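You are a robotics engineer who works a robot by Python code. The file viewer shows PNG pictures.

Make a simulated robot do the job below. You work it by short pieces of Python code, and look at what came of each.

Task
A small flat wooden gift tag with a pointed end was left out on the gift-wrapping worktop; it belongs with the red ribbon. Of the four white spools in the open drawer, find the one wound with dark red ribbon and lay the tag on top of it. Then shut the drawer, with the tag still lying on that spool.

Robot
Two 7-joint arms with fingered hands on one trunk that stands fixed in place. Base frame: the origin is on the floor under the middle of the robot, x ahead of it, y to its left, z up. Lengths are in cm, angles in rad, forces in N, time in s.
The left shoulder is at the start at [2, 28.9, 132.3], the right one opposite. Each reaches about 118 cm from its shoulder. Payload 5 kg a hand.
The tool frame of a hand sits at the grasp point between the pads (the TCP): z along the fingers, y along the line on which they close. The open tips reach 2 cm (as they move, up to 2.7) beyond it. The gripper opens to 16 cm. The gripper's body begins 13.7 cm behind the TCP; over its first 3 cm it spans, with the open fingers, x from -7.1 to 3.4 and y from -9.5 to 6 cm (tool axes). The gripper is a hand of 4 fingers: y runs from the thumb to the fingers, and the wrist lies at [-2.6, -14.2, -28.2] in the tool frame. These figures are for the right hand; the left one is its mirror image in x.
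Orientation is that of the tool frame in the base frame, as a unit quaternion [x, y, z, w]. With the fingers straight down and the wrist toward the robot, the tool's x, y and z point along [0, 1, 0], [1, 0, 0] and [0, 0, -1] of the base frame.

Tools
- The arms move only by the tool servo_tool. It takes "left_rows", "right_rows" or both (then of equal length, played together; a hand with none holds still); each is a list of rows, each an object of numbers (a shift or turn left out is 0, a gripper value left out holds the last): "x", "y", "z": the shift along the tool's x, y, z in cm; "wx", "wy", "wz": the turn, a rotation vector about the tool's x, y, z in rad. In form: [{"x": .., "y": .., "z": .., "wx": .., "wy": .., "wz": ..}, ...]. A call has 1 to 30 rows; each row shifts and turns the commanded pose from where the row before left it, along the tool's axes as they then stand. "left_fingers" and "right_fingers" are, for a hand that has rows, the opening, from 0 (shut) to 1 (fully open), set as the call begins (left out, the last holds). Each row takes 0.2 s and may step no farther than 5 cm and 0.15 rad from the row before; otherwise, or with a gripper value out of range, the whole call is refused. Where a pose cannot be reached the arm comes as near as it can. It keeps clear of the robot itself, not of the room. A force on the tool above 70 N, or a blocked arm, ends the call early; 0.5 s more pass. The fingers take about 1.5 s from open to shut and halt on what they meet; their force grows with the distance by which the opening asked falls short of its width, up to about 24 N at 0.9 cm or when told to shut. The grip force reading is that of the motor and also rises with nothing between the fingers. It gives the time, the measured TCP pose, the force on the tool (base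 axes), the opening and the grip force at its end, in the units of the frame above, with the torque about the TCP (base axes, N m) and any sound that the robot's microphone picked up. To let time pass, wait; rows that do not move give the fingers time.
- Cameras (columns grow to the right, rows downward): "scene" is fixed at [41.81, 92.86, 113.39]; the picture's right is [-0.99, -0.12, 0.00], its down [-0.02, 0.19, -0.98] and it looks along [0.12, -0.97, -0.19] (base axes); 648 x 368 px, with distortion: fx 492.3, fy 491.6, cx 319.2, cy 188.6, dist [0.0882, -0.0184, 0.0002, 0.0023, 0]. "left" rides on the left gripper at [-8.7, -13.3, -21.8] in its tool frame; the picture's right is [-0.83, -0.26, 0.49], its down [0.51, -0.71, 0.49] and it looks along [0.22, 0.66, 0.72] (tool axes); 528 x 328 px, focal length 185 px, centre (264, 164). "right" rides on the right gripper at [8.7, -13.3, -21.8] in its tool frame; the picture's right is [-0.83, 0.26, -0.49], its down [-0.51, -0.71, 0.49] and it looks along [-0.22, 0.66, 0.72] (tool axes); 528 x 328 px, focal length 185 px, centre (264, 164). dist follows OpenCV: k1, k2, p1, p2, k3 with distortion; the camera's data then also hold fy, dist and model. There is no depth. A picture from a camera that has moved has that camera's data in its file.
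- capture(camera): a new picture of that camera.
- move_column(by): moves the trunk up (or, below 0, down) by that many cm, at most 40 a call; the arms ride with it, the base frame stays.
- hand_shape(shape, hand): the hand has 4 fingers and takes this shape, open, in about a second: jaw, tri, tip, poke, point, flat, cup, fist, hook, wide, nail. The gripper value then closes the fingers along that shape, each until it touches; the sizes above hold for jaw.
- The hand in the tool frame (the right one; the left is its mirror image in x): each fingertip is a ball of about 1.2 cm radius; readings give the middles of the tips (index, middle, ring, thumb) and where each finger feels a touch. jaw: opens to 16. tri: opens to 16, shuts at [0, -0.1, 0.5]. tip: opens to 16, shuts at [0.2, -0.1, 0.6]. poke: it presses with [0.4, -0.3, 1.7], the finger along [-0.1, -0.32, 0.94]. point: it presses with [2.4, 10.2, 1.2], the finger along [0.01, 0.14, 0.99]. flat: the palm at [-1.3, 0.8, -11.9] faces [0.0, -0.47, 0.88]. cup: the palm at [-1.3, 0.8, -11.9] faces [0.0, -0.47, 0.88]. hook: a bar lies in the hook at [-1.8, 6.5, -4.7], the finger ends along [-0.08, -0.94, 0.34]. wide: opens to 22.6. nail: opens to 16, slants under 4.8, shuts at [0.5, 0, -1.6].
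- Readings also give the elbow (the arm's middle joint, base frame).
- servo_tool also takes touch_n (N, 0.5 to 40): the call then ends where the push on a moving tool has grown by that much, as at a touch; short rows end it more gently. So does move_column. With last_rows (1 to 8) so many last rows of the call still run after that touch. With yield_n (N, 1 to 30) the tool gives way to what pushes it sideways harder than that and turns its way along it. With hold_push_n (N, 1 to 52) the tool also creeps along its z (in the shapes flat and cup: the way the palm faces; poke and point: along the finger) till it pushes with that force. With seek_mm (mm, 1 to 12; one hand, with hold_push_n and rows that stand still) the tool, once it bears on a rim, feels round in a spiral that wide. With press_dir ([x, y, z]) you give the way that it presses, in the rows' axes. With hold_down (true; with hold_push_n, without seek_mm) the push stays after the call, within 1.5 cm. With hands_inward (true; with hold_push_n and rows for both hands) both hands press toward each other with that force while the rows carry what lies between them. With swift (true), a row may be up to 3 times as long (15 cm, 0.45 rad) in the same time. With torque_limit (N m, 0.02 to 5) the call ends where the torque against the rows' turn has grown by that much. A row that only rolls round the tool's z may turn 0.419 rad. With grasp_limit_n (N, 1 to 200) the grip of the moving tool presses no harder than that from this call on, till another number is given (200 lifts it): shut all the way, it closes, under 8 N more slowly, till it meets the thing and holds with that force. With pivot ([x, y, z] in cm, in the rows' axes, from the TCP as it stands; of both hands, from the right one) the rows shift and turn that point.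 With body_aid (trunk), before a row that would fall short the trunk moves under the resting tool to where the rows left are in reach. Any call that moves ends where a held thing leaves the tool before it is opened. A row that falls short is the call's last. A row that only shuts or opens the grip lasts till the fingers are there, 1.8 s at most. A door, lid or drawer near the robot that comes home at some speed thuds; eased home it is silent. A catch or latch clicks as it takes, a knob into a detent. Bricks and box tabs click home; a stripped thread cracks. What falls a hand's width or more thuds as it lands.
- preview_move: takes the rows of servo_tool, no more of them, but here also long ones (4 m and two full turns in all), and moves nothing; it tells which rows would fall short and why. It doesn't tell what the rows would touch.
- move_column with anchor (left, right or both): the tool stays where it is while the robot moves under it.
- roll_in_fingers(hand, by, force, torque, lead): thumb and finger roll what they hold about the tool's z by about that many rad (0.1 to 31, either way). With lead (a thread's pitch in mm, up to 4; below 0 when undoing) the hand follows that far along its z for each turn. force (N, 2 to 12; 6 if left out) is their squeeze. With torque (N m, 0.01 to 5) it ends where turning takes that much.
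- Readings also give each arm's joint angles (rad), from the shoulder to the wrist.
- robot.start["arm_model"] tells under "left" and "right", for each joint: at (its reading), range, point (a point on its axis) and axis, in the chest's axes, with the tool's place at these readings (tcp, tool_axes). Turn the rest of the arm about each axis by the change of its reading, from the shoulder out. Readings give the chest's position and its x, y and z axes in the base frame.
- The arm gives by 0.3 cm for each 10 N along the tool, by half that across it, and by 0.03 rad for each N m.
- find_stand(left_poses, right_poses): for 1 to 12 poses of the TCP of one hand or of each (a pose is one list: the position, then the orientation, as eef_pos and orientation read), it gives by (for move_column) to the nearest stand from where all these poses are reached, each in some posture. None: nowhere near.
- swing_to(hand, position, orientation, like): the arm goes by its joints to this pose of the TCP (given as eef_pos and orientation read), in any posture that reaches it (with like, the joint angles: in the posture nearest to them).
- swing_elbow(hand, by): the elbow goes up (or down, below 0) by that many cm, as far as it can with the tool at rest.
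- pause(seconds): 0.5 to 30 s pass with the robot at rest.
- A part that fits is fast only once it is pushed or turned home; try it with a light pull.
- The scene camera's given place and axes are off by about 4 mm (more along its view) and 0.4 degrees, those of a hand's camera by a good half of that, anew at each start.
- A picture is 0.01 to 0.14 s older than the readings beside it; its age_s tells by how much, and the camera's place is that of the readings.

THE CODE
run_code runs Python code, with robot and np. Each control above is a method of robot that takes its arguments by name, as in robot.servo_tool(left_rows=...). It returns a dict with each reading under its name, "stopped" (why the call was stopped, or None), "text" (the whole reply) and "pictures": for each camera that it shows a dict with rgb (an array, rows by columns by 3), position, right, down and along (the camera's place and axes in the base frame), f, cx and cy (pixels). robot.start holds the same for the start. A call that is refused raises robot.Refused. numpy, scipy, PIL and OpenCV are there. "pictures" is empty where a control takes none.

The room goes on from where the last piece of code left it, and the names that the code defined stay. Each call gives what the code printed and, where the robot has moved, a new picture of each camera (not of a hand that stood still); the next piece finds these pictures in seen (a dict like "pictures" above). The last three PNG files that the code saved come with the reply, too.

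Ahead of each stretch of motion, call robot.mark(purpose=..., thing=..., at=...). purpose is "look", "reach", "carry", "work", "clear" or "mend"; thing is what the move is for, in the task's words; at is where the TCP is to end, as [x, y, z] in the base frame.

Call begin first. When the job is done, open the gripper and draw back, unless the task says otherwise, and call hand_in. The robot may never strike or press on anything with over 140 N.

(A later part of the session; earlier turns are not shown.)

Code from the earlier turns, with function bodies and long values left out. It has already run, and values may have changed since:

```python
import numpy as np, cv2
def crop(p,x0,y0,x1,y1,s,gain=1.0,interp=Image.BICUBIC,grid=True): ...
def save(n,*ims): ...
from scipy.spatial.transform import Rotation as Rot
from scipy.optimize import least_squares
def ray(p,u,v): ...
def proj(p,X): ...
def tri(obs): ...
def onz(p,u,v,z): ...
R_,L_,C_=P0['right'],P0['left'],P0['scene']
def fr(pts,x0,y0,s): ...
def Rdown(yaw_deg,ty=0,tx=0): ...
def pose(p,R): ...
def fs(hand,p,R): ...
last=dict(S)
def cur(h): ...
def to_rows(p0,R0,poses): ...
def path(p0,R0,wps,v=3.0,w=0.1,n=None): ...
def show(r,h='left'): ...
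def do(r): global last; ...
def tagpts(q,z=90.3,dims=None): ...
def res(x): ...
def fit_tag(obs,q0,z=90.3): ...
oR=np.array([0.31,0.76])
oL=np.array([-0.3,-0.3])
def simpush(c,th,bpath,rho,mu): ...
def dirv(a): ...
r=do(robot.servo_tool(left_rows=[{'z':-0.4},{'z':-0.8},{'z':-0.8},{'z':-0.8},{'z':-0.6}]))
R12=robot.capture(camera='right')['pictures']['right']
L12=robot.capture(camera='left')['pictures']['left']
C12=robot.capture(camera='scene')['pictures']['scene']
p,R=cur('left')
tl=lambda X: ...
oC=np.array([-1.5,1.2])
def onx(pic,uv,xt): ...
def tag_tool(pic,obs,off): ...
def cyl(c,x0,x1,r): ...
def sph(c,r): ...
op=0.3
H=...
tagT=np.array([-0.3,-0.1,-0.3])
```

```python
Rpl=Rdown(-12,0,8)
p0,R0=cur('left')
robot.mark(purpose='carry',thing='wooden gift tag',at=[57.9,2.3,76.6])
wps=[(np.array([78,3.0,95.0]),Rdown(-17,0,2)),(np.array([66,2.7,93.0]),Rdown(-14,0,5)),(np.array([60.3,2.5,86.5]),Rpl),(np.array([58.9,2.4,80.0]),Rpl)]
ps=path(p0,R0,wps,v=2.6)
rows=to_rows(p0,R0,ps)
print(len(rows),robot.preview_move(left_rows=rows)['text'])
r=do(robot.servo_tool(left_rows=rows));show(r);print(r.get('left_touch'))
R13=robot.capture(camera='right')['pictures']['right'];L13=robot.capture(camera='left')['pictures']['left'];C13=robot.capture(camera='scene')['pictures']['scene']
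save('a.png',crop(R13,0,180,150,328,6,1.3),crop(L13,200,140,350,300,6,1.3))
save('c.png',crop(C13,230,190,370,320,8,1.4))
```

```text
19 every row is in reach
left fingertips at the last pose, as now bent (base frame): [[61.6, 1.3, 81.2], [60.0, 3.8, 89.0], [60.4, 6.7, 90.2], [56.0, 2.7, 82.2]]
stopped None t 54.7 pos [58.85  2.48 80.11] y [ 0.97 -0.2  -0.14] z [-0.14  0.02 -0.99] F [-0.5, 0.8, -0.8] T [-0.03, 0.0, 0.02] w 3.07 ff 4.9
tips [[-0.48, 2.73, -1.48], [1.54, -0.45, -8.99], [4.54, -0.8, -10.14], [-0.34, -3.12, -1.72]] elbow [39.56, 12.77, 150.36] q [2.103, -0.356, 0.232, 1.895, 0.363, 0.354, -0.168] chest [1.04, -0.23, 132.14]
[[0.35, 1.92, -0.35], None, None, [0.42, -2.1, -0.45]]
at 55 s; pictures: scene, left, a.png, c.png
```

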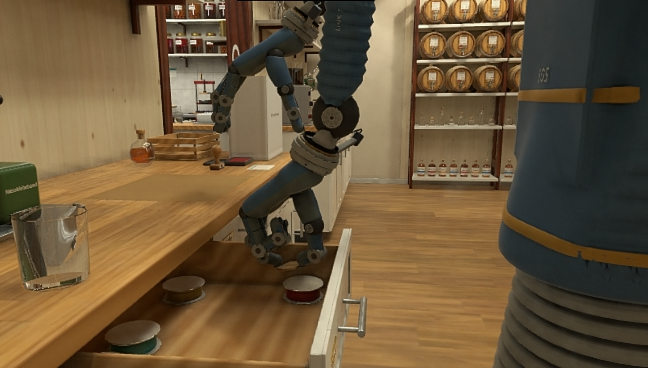

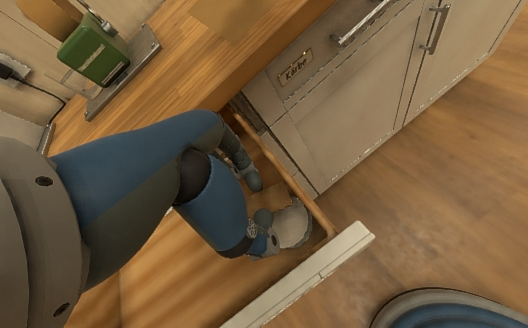

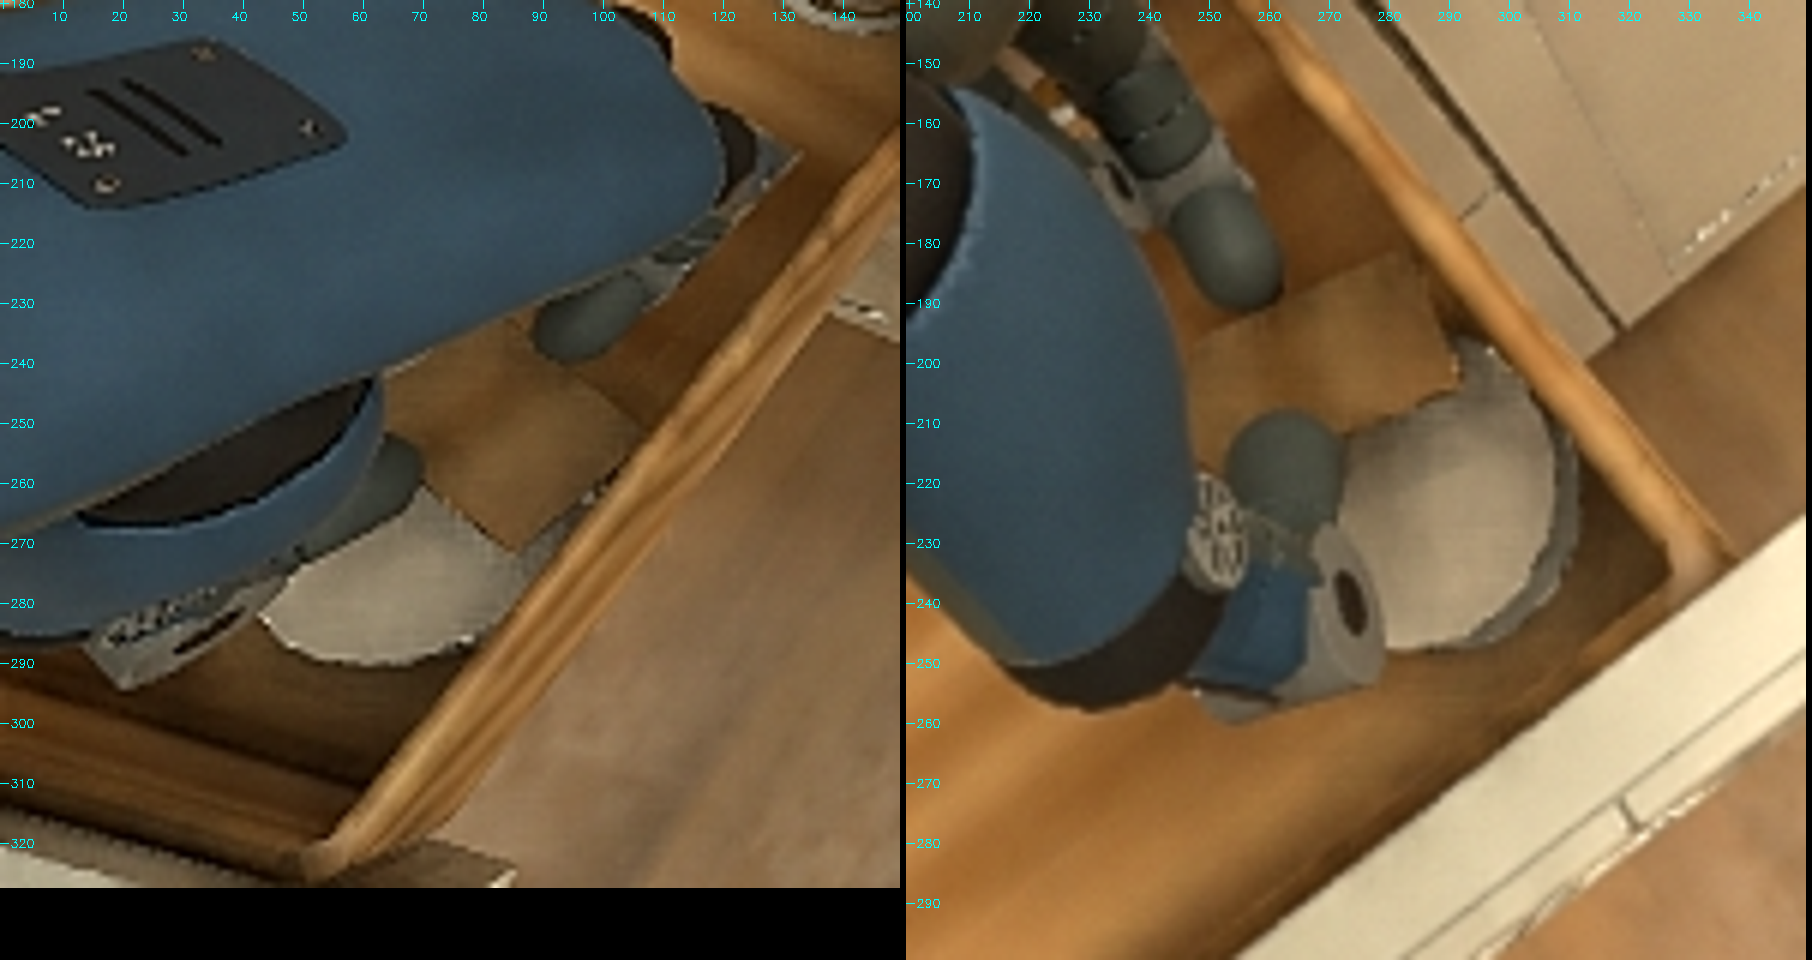

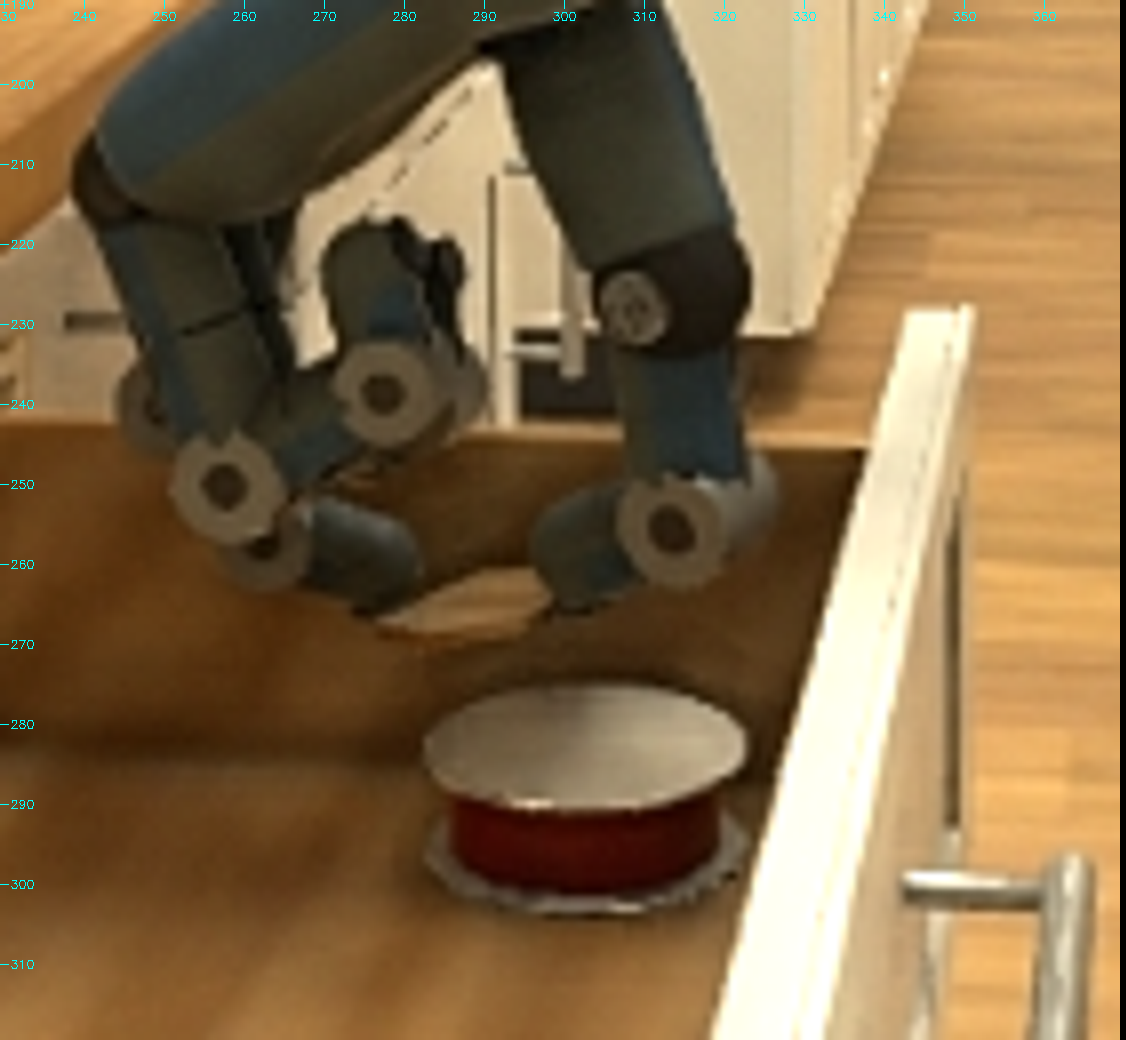

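```python
p,R=cur('left')
def ony(pic,uv,y):
    o,d=ray(pic,*uv);return o+d*(y-o[1])/d[1]
print('thumb back',ony(C13,(326.6,251),2.8),ony(C13,(323.2,225),3.5),'wall corner',ony(C13,(337.5,245.6),-2.7),'spool',ony(C13,(302.6,282.6),1.9))
for t in(last['left_fingertips'][0],last['left_fingertips'][3]): print(proj(C13,p+R@np.array(t)))
e=fr([(1480-906,337),(1525-906,380),(1551-906,440),(1553-906,500),(1530-906,570),(1480-906,625),(1430-906,645),(1395-906,648)],200,140,6)
for z in(76.2,76.4,76.6):
    pts=np.array([onz(L13,*(np.array(u)-oL),z) for u in e])
    g=least_squares(lambda q:np.linalg.norm(pts[:,:2]-q[:2],axis=1)-4.02,[56,2]);print(z,g.x,np.abs(g.fun).max())
print('corner L',onz(L13,200+(1670-906)/6,140+570/6,83),tri([(L13,200+(1670-906)/6,140+570/6),(C13,337.5,245.6),(R13,54,320)]))
print('panel inner top',onz(L13,200+(1805-906)/6,140+517/6,85.7),onz(L13,200+(1240-906)/6,140+955/6,85.7))
print('tag',p+R@tagT)
```

```text
thumb back [51.59  2.8  83.52] [52.17  3.5  88.85] wall corner [49.97 -2.7  82.93] spool [56.44  1.9  76.53]
[277.05 258.12]
[304.01 256.3 ]
76.2 [56.74  2.27] 0.047661815347584735
76.4 [56.7   2.25] 0.026904433266913053
76.6 [56.66  2.23] 0.02007028832104396
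corner L [50.12 -2.21 83.  ] (array([50.03, -2.48, 82.98]), [array([ 2.8, -0.9]), array([-0.4,  0.1]), array([-2. , -0.7])])
panel inner top [49.19 -4.39 85.7 ] [49.23  6.24 85.7 ]
tag [58.73  2.2  80.42]
at 55 s; pictures: none, as the robot has not moved
```

```python
p0,R0=cur('left')
g=np.array([57.85,2.8])
robot.mark(purpose='carry',thing='wooden gift tag',at=[57.85,2.8,76.6])
ps=[]
for i,z in enumerate([79.7,79.2,78.7,78.2,77.75,77.4,77.15,76.95,76.8,76.65,76.5,76.35,76.2,76.05]):
    k=min(1,(i+1)/5); ps.append((np.r_[p0[:2]+(g-p0[:2])*k,z],R0))
r=do(robot.servo_tool(left_rows=to_rows(p0,R0,ps),touch_n=1.5));show(r);print(r.get('left_touch'))
R14=robot.capture(camera='right')['pictures']['right'];L14=robot.capture(camera='left')['pictures']['left'];C14=robot.capture(camera='scene')['pictures']['scene']
save('a.png',crop(R14,0,180,150,328,6,1.3),crop(L14,200,140,350,300,6,1.3))
save('c.png',crop(C14,250,235,350,315,13,1.4))
```

```text
stopped stopped in row 10 (left hand): the force on the tool changed by as much as was asked; the commanded pose now lies on the row's line, as far along as the tool got t 57.3 pos [57.69  2.64 76.97] y [ 0.97 -0.2  -0.14] z [-0.14  0.02 -0.99] F [0.6, -0.6, 0.2] T [-0.03, -0.03, -0.01] w 3.06 ff 4.9
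tips [[-0.48, 2.73, -1.48], [1.54, -0.45, -8.99], [4.54, -0.8, -10.14], [-0.34, -3.12, -1.72]] elbow [42.86, 17.74, 147.13] q [1.995, -0.225, 0.319, 1.885, 0.531, 0.471, -0.468] chest [0.92, -0.11, 132.29]
[[0.35, 1.88, -0.45], None, None, [0.36, -2.09, -0.39]]
at 57 s; pictures: scene, left, a.png, c.png
```

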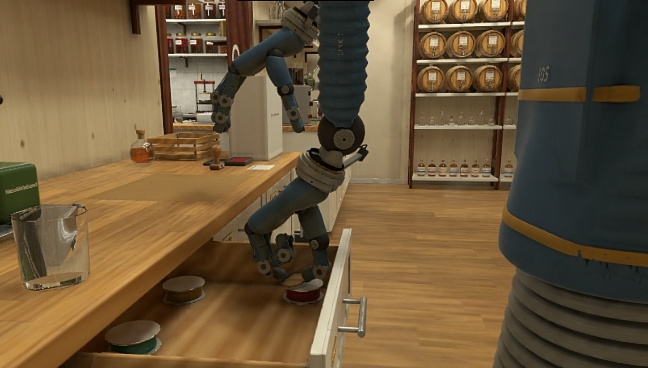

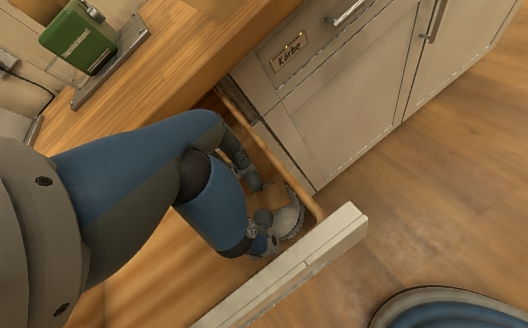

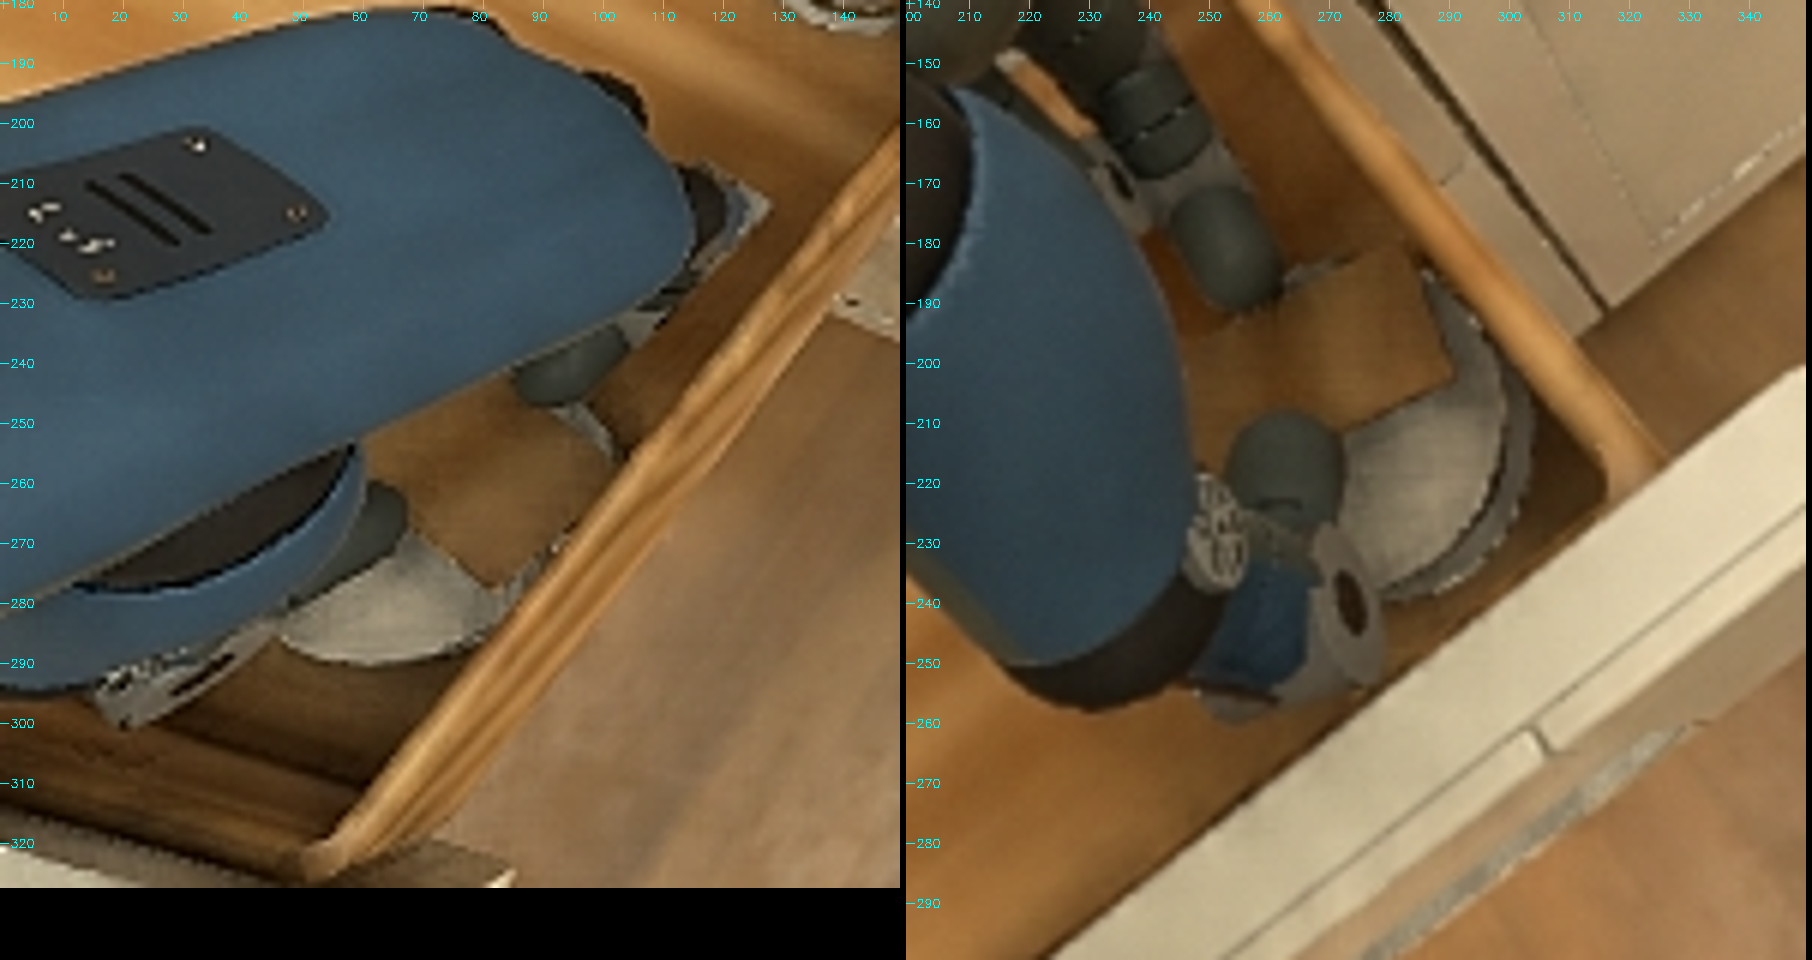

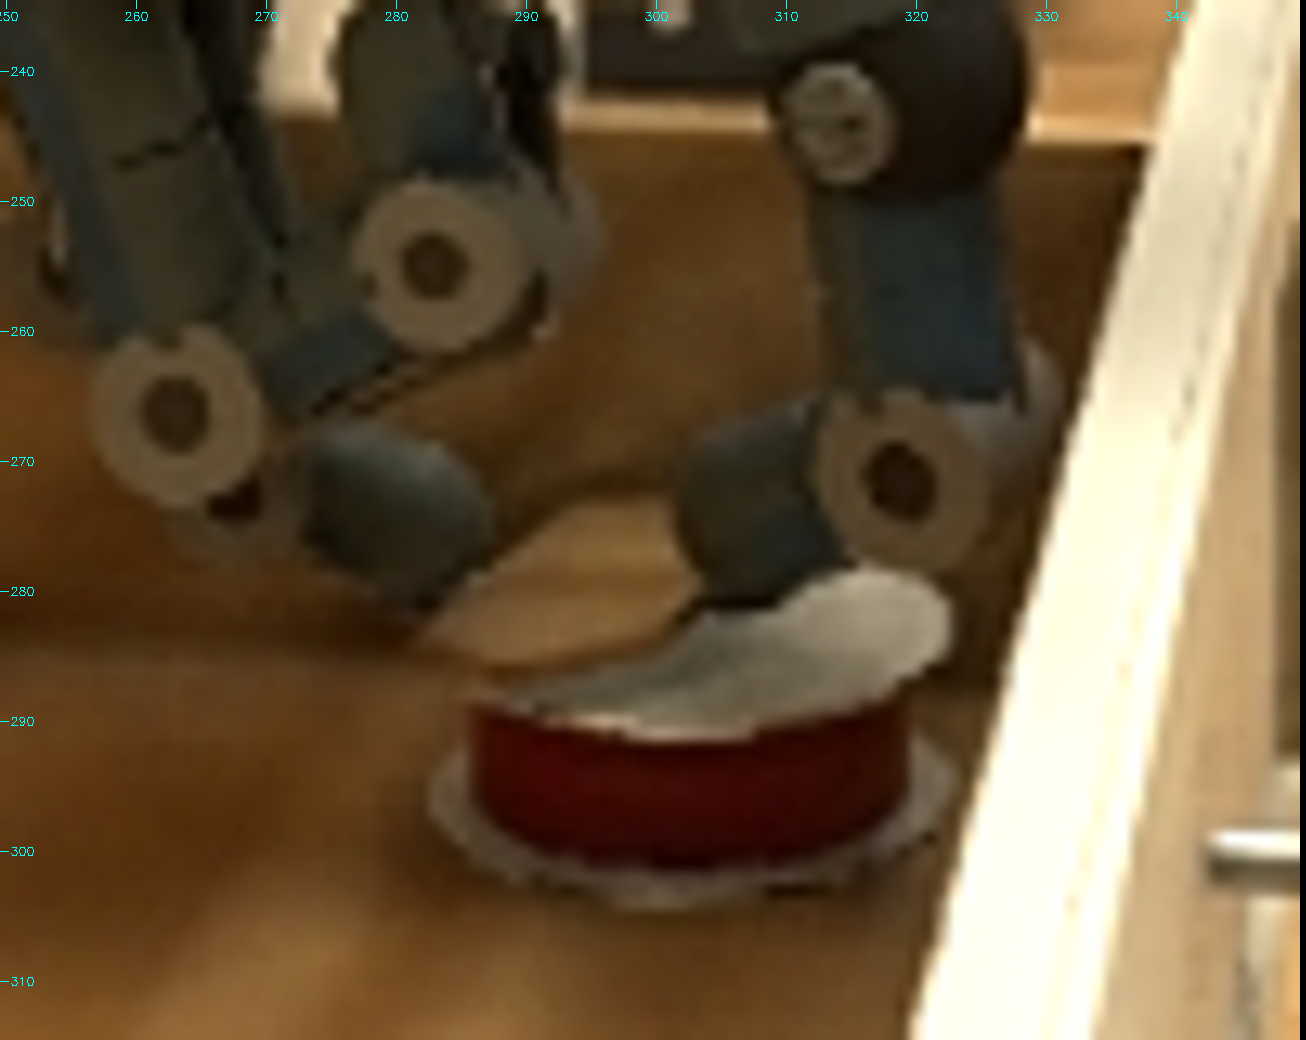

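```python
p0,R0=cur('left')
ps=[(p0+[-min(0.15,0.05*(i+1)),0.03*min(i+1,3),-d],R0) for i,d in enumerate([0.1,0.2,0.3,0.4,0.5,0.6,0.7])]
r=do(robot.servo_tool(left_rows=to_rows(p0,R0,ps),touch_n=2.2));show(r);print(r.get('left_touch'))
L15=robot.capture(camera='left')['pictures']['left'];C15=robot.capture(camera='scene')['pictures']['scene']
save('c.png',crop(C15,250,235,350,315,10,1.6),crop(L15,230,160,330,270,8,1.5))
```

```text
stopped stopped in row 4 (left hand): the force on the tool changed by as much as was asked; the commanded pose now lies on the row's line, as far along as the tool got t 58.5 pos [57.66  2.64 76.97] y [ 0.97 -0.2  -0.14] z [-0.14  0.02 -0.99] F [-0.7, 0.2, -0.6] T [-0.02, 0.03, -0.03] w 3.06 ff 5.0
tips [[-0.48, 2.73, -1.48], [1.54, -0.45, -8.99], [4.54, -0.8, -10.14], [-0.34, -3.12, -1.72]] elbow [42.96, 18.09, 147.38] q [1.995, -0.225, 0.319, 1.887, 0.529, 0.473, -0.466] chest [0.92, -0.11, 132.29]
[[0.28, 1.95, -0.44], None, None, [0.43, -2.21, -0.33]]
at 58 s; pictures: scene, c.png
```

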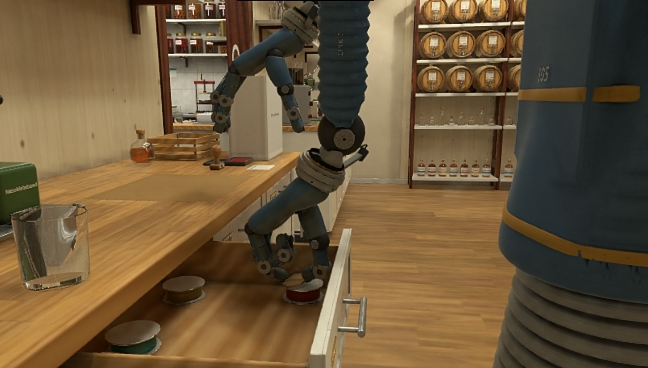

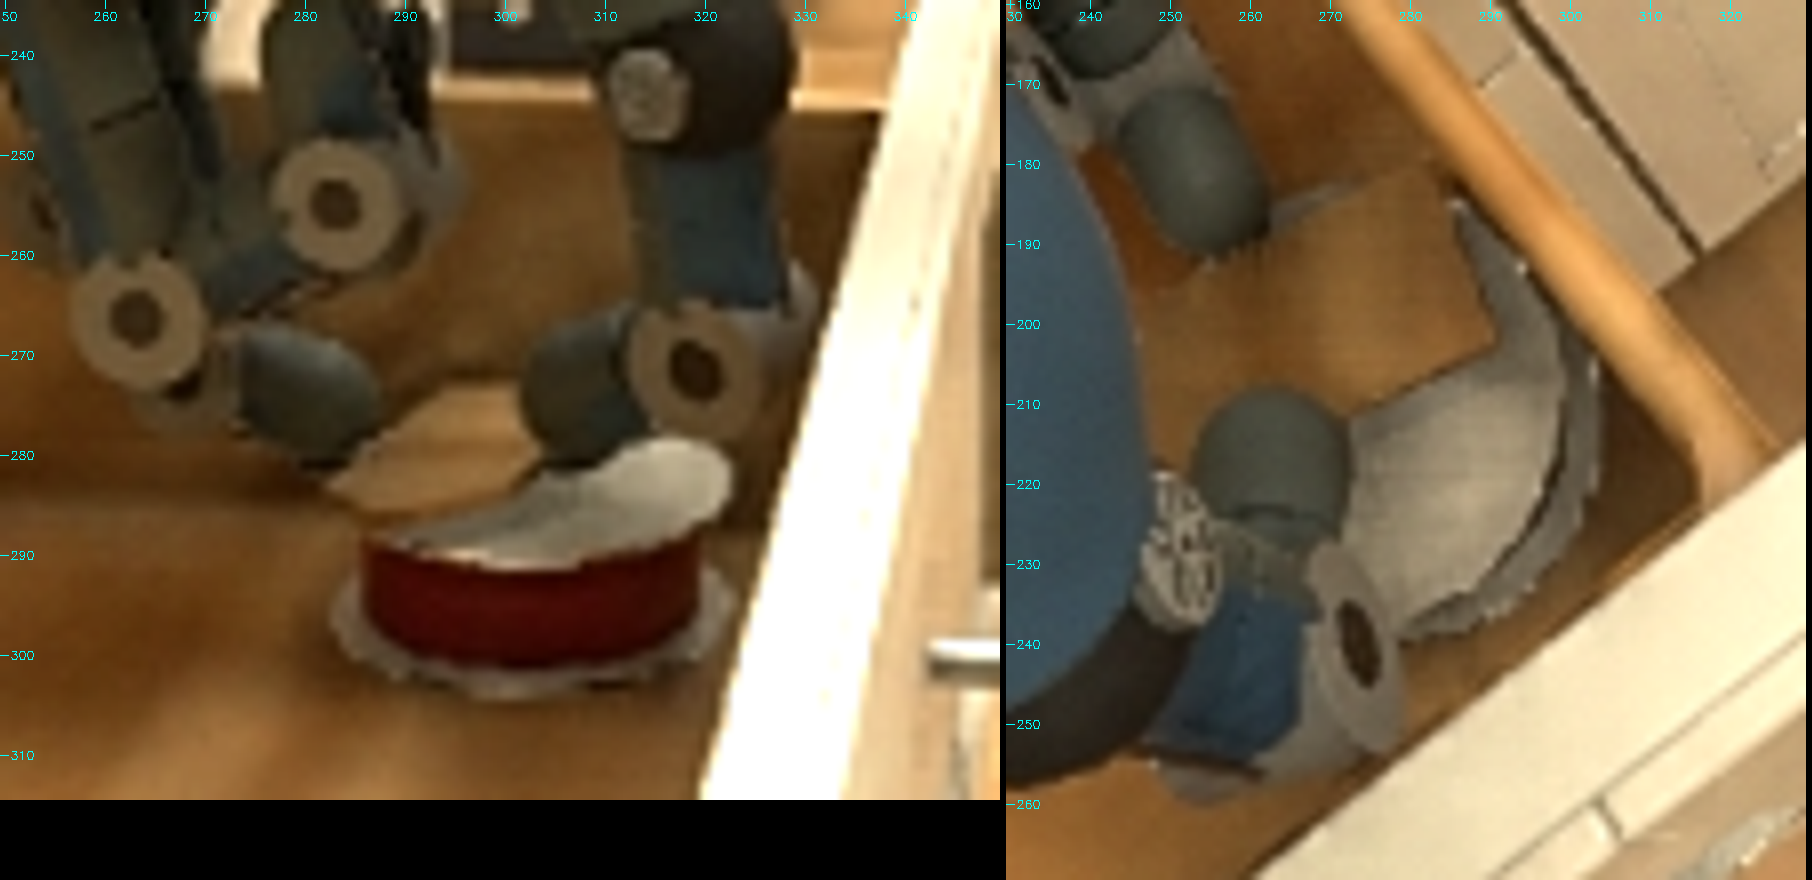

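```python
robot.mark(purpose='clear',thing='wooden gift tag',at=[59.0,4.0,90.0])
r=do(robot.servo_tool(left_rows=[{'z':0}]*4,left_fingers=3.9/16));show(r);print(r.get('left_touch'))
L16=robot.capture(camera='left')['pictures']['left'];C16=robot.capture(camera='scene')['pictures']['scene']
save('c.png',crop(C16,250,235,350,315,10,1.6),crop(L16,230,160,330,270,8,1.5))
```

```text
stopped None t 60.2 pos [57.62  2.71 77.01] y [ 0.97 -0.2  -0.14] z [-0.14  0.02 -0.99] F [0.2, 0.0, 2.0] T [-0.02, -0.07, 0.01] w 3.78 ff 0.0
tips [[-0.36, 3.05, -1.59], [1.54, -0.45, -8.99], [4.54, -0.8, -10.14], [-0.3, -3.4, -1.7]] elbow [42.96, 18.09, 147.38] q [1.995, -0.223, 0.321, 1.888, 0.527, 0.476, -0.464] chest [0.9, -0.11, 132.29]
[[-1.13, 2.51, -0.16], None, None, None]
at 60 s; pictures: scene, left, c.png
```

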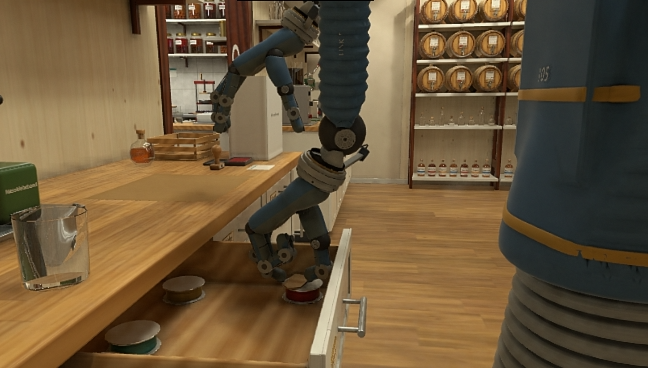

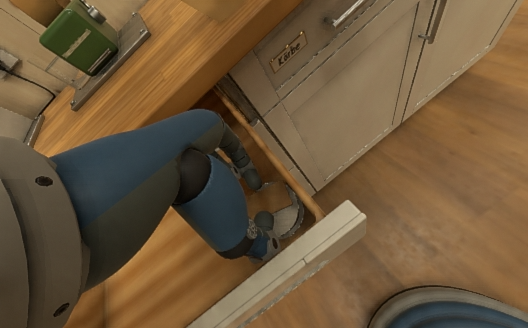

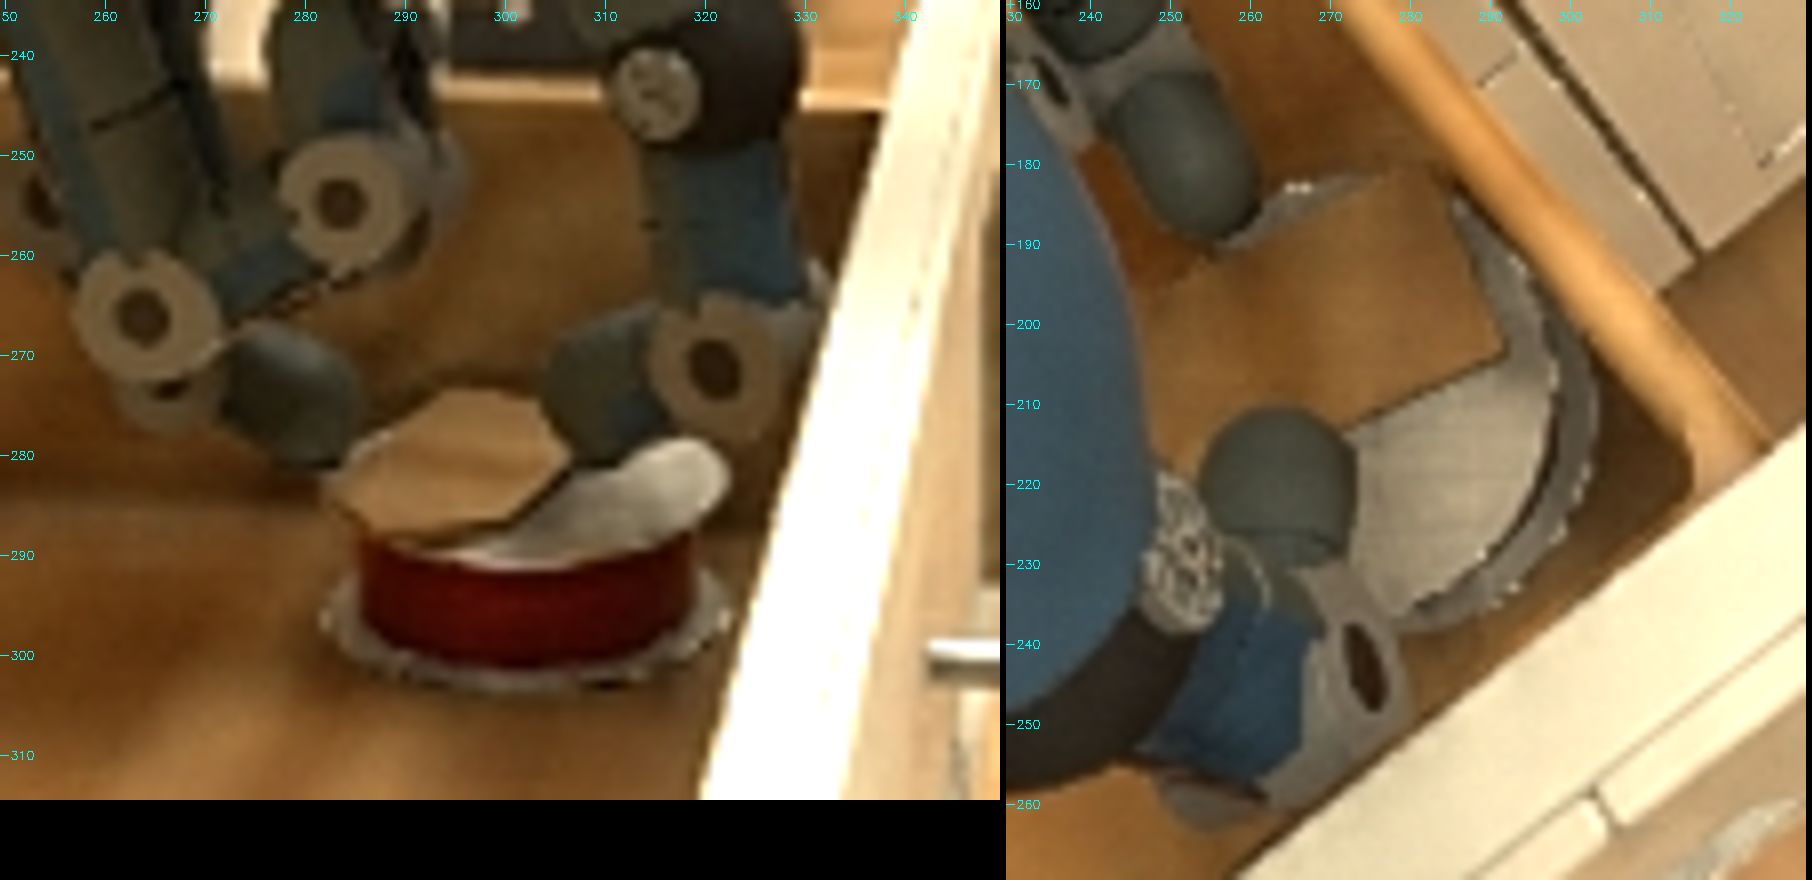

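```python
p0,R0=cur('left')
robot.mark(purpose='clear',thing='wooden gift tag',at=[58.5,6.0,90.5])
wps=[(p0+[0.35,0.05,1.6],R0),(p0+[1.0,0.8,7.0],Rdown(-13,0,7)),(np.array([58.3,6.0,90.5]),Rdown(-16,0,4))]
rows=to_rows(p0,R0,path(p0,R0,wps,v=2.2))
r=do(robot.servo_tool(left_rows=rows));show(r);print(r.get('left_touch'))
R17=robot.capture(camera='right')['pictures']['right'];L17=robot.capture(camera='left')['pictures']['left'];C17=robot.capture(camera='scene')['pictures']['scene']
save('a.png',crop(R17,0,200,140,328,6,1.3),crop(L17,250,170,370,290,7,1.3))
save('c.png',crop(C17,265,255,375,345,12,1.4))
save('b.png',crop(L13,230,0,470,200,6,1.3))
```

```text
stopped None t 62.9 pos [58.45  6.03 90.64] y [ 0.96 -0.28 -0.07] z [-0.07  0.02 -1.  ] F [0.1, 0.1, 0.0] T [0.01, 0.01, -0.01] w 3.86 ff 0.1
tips [[-0.39, 3.33, -1.52], [1.69, -0.53, -7.42], [4.47, -1.11, -8.78], [-0.3, -3.31, -1.66]] elbow [37.62, 22.85, 158.97] q [2.288, -0.11, 0.349, 2.089, 0.449, 0.421, -0.497] chest [0.89, -0.08, 132.29]
None
at 63 s; pictures: scene, left, a.png, c.png, b.png
```

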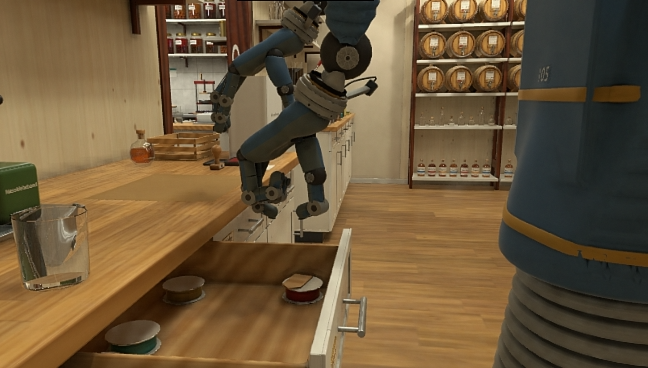

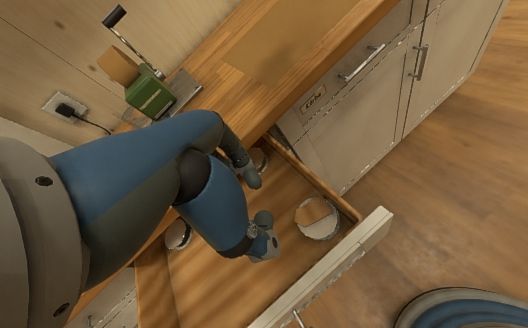

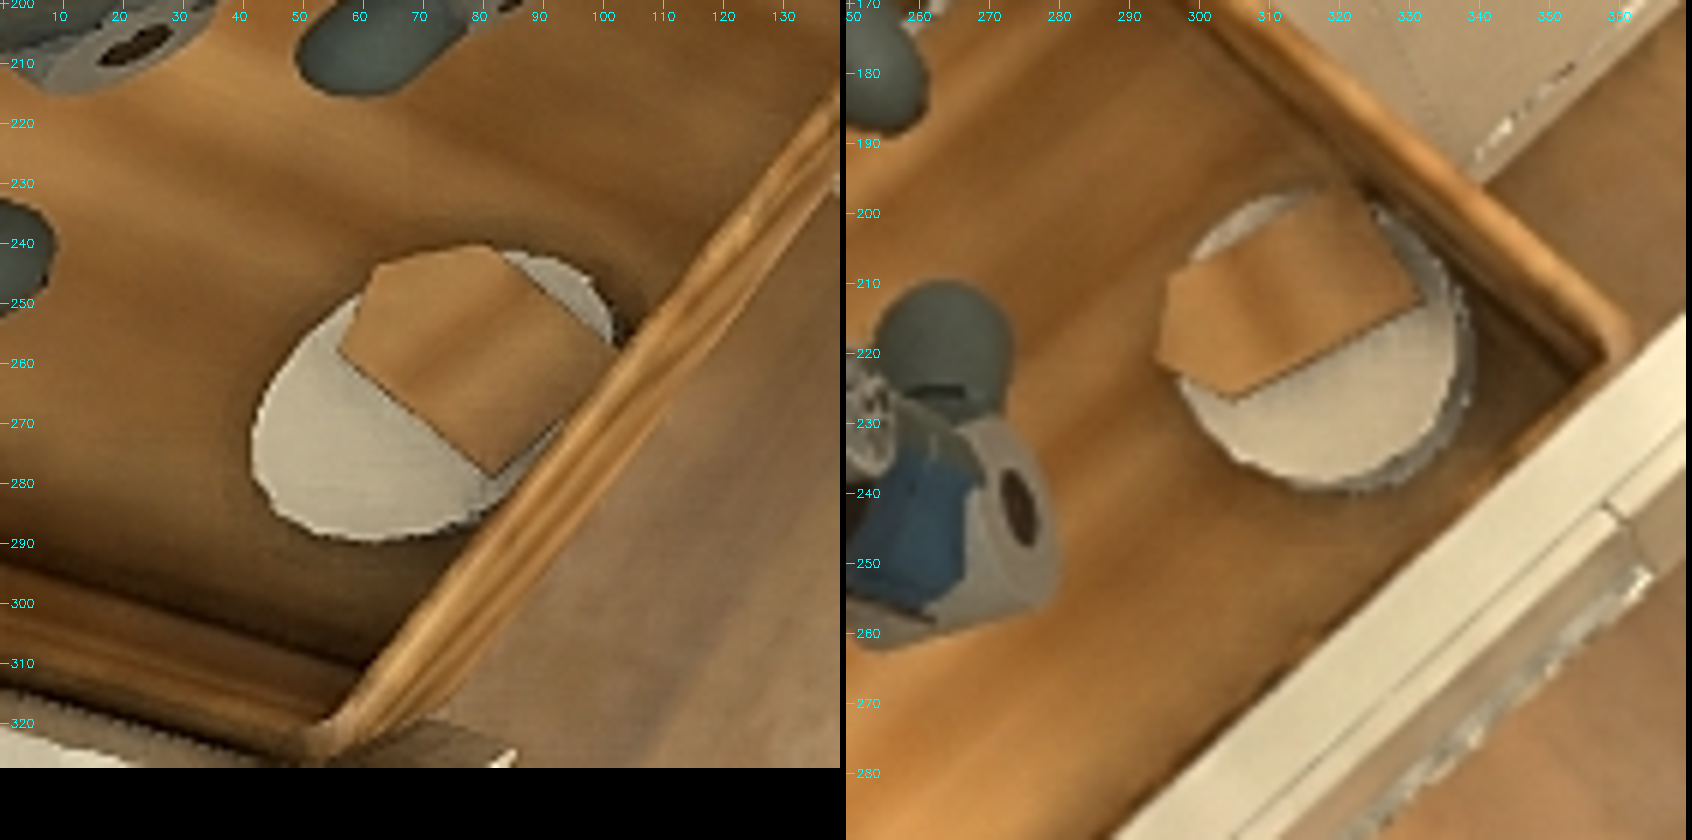

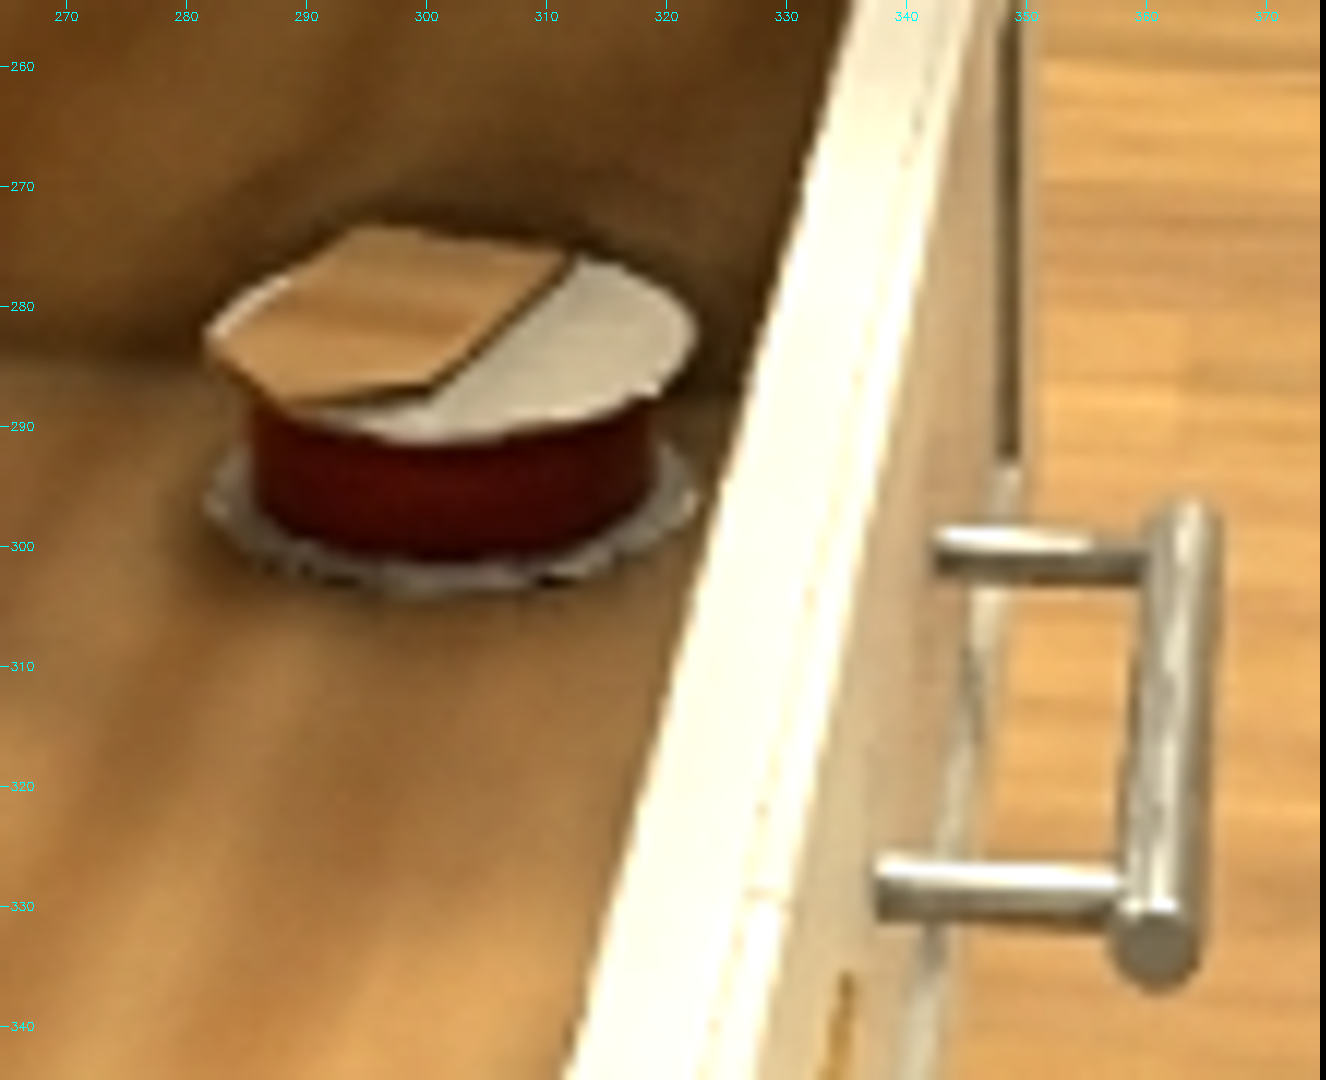

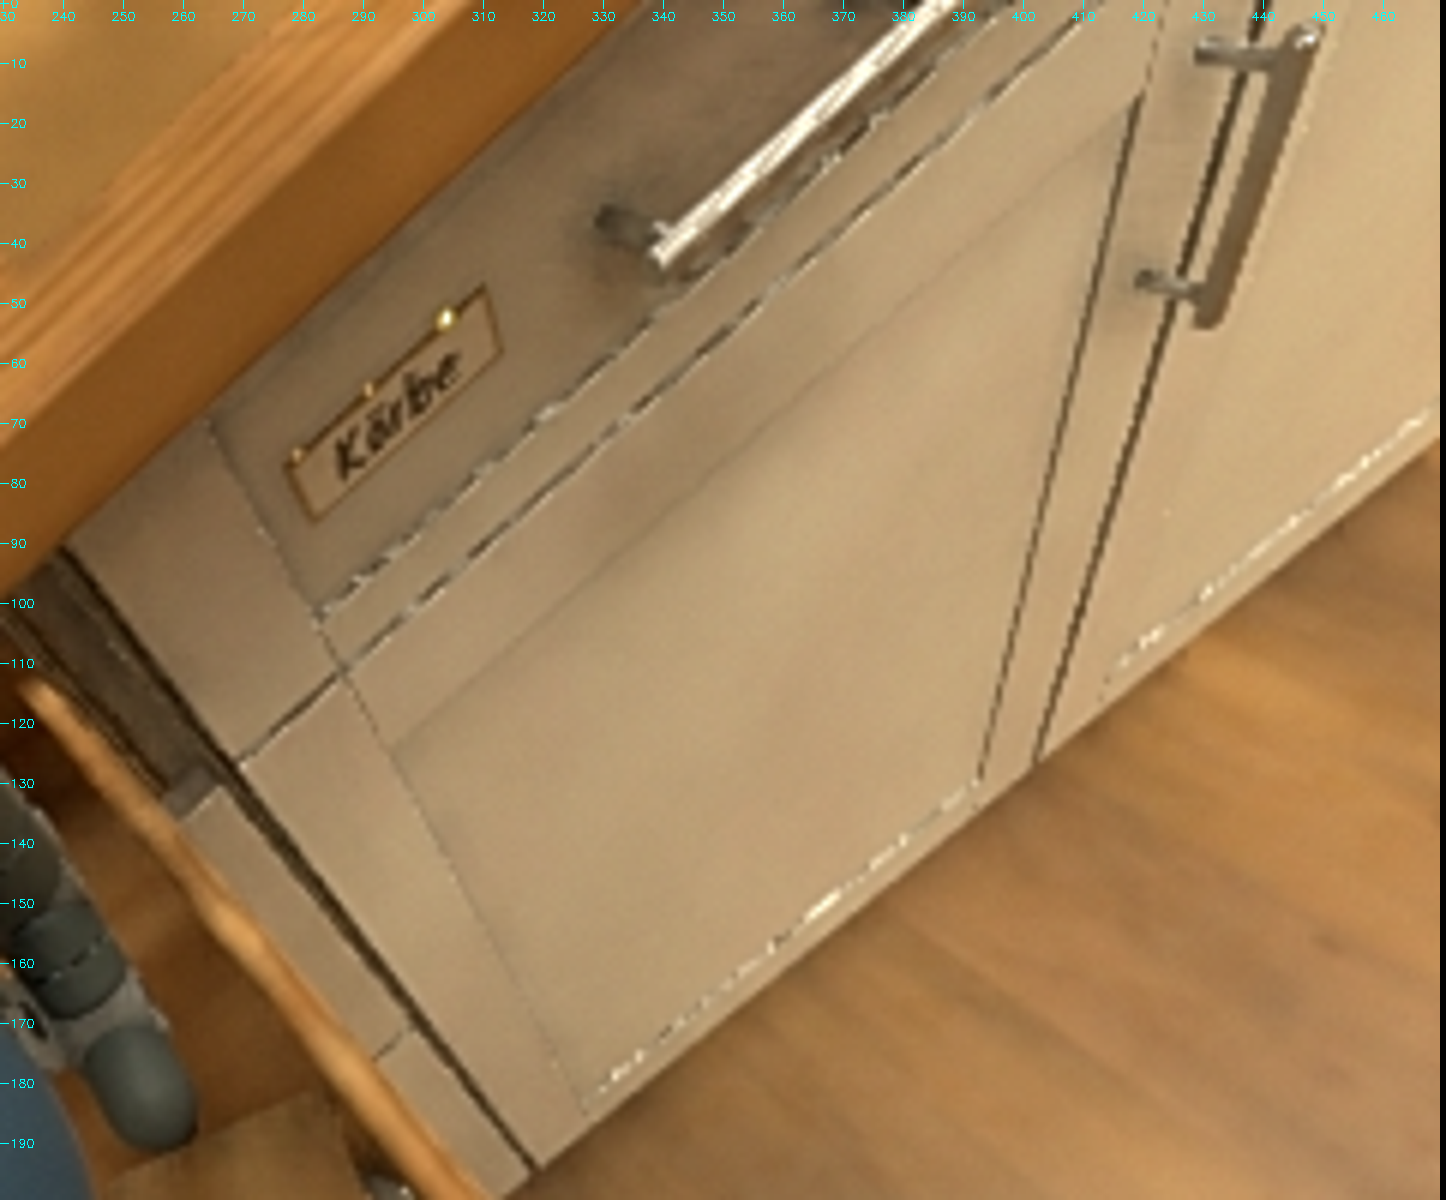

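```python
print('nb post',tri([(L13,330.5,36),(C_,238,229.5)]),'nb bar end',tri([(L13,339,42.5),(C_,250.3,230.6)]))
print('post',tri([(L17,295,312),(C17,343,300.3)]))
save('a.png',crop(L17,260,280,340,328,10,1.3))
tipI=np.array([-0.05,9.0,0.55])
def tcp_for(tip,R): return np.array(tip)-R@tipI
Ra=Rdown(-38,0,-4);Rb=Rdown(-24,0,-14)
stand=tcp_for([40.6,19.5,78.0],Ra);print(stand)
p0,R0=cur('left')
wps=[(np.array([46,15.5,92.5]),Rdown(-28,0,0)),(np.array([stand[0]+1.2,stand[1]-1.2,89.0]),Rdown(-36,0,-3)),(stand,Ra)]
psA=path(p0,R0,wps,v=3.2)
rows=to_rows(p0,R0,psA)
print(len(rows),robot.preview_move(left_rows=rows+to_rows(stand,Ra,[(tcp_for([55,19.5,78],Rdown(-31,0,-9)),Rdown(-31,0,-9)),(tcp_for([71,19.5,78],Rb),Rb)]))['text'])
for p,R in psA: print(p,p+R@tipI)
```

```text
nb post (array([ 77.65, -26.28,  78.66]), [array([-0.3, -0.5]), array([0.2, 0.3])]) nb bar end (array([ 74.25, -25.36,  78.86]), [array([0.1, 0.2]), array([-0.1, -0.1])])
post (array([47.55, 14.57, 78.87]), [array([0.2, 0.2]), array([-0.2, -0. ])])
[33.53 25.09 77.92]
18 left hand would fall short: row 8, 9, 10, 11, 12, 13, 14, 15, 16, 17, 18 (row 8: joint 4 at its end (1 is at the shoulder); short by 0.5 cm and 0.0 rad; another posture of the arm reaches the last pose; with body_aid the robot looks for a place from which the rows are in reach)
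left fingertips at the last pose, as now bent (base frame): [[65.3, 21.6, 78.4], [61.5, 25.5, 83.2], [61.8, 28.5, 84.3], [59.5, 24.3, 77.0]]
[57.95  6.42 90.83] [66.5   3.8  89.67]
[56.88  7.23 91.18] [65.39  4.44 90.08]
[55.26  8.48 91.62] [63.69  5.44 90.61]
[53.08 10.14 92.05] [61.4   6.78 91.15]
[50.88 11.81 92.31] [59.08  8.15 91.53]
[48.68 13.48 92.45] [56.75  9.53 91.78]
[46.48 15.14 92.5 ] [54.43 10.92 91.93]
[44.13 16.89 92.4 ] [51.95 12.42 91.93]
[41.45 18.85 91.99] [49.13 14.14 91.63]
[38.8  20.79 91.33] [46.33 15.85 91.07]
[36.54 22.47 90.46] [43.94 17.32 90.29]
[35.03 23.62 89.45] [42.33 18.33 89.34]
[34.44 24.17 88.14] [41.66 18.78 88.09]
[34.01 24.59 85.9 ] [41.17 19.11 85.9 ]
[33.71 24.9  82.97] [40.82 19.36 83.01]
[33.57 25.04 80.47] [40.66 19.47 80.53]
[33.53 25.09 78.75] [40.61 19.5  78.82]
[33.53 25.09 77.92] [40.6 19.5 78. ]
at 63 s; pictures: scene, a.png
```

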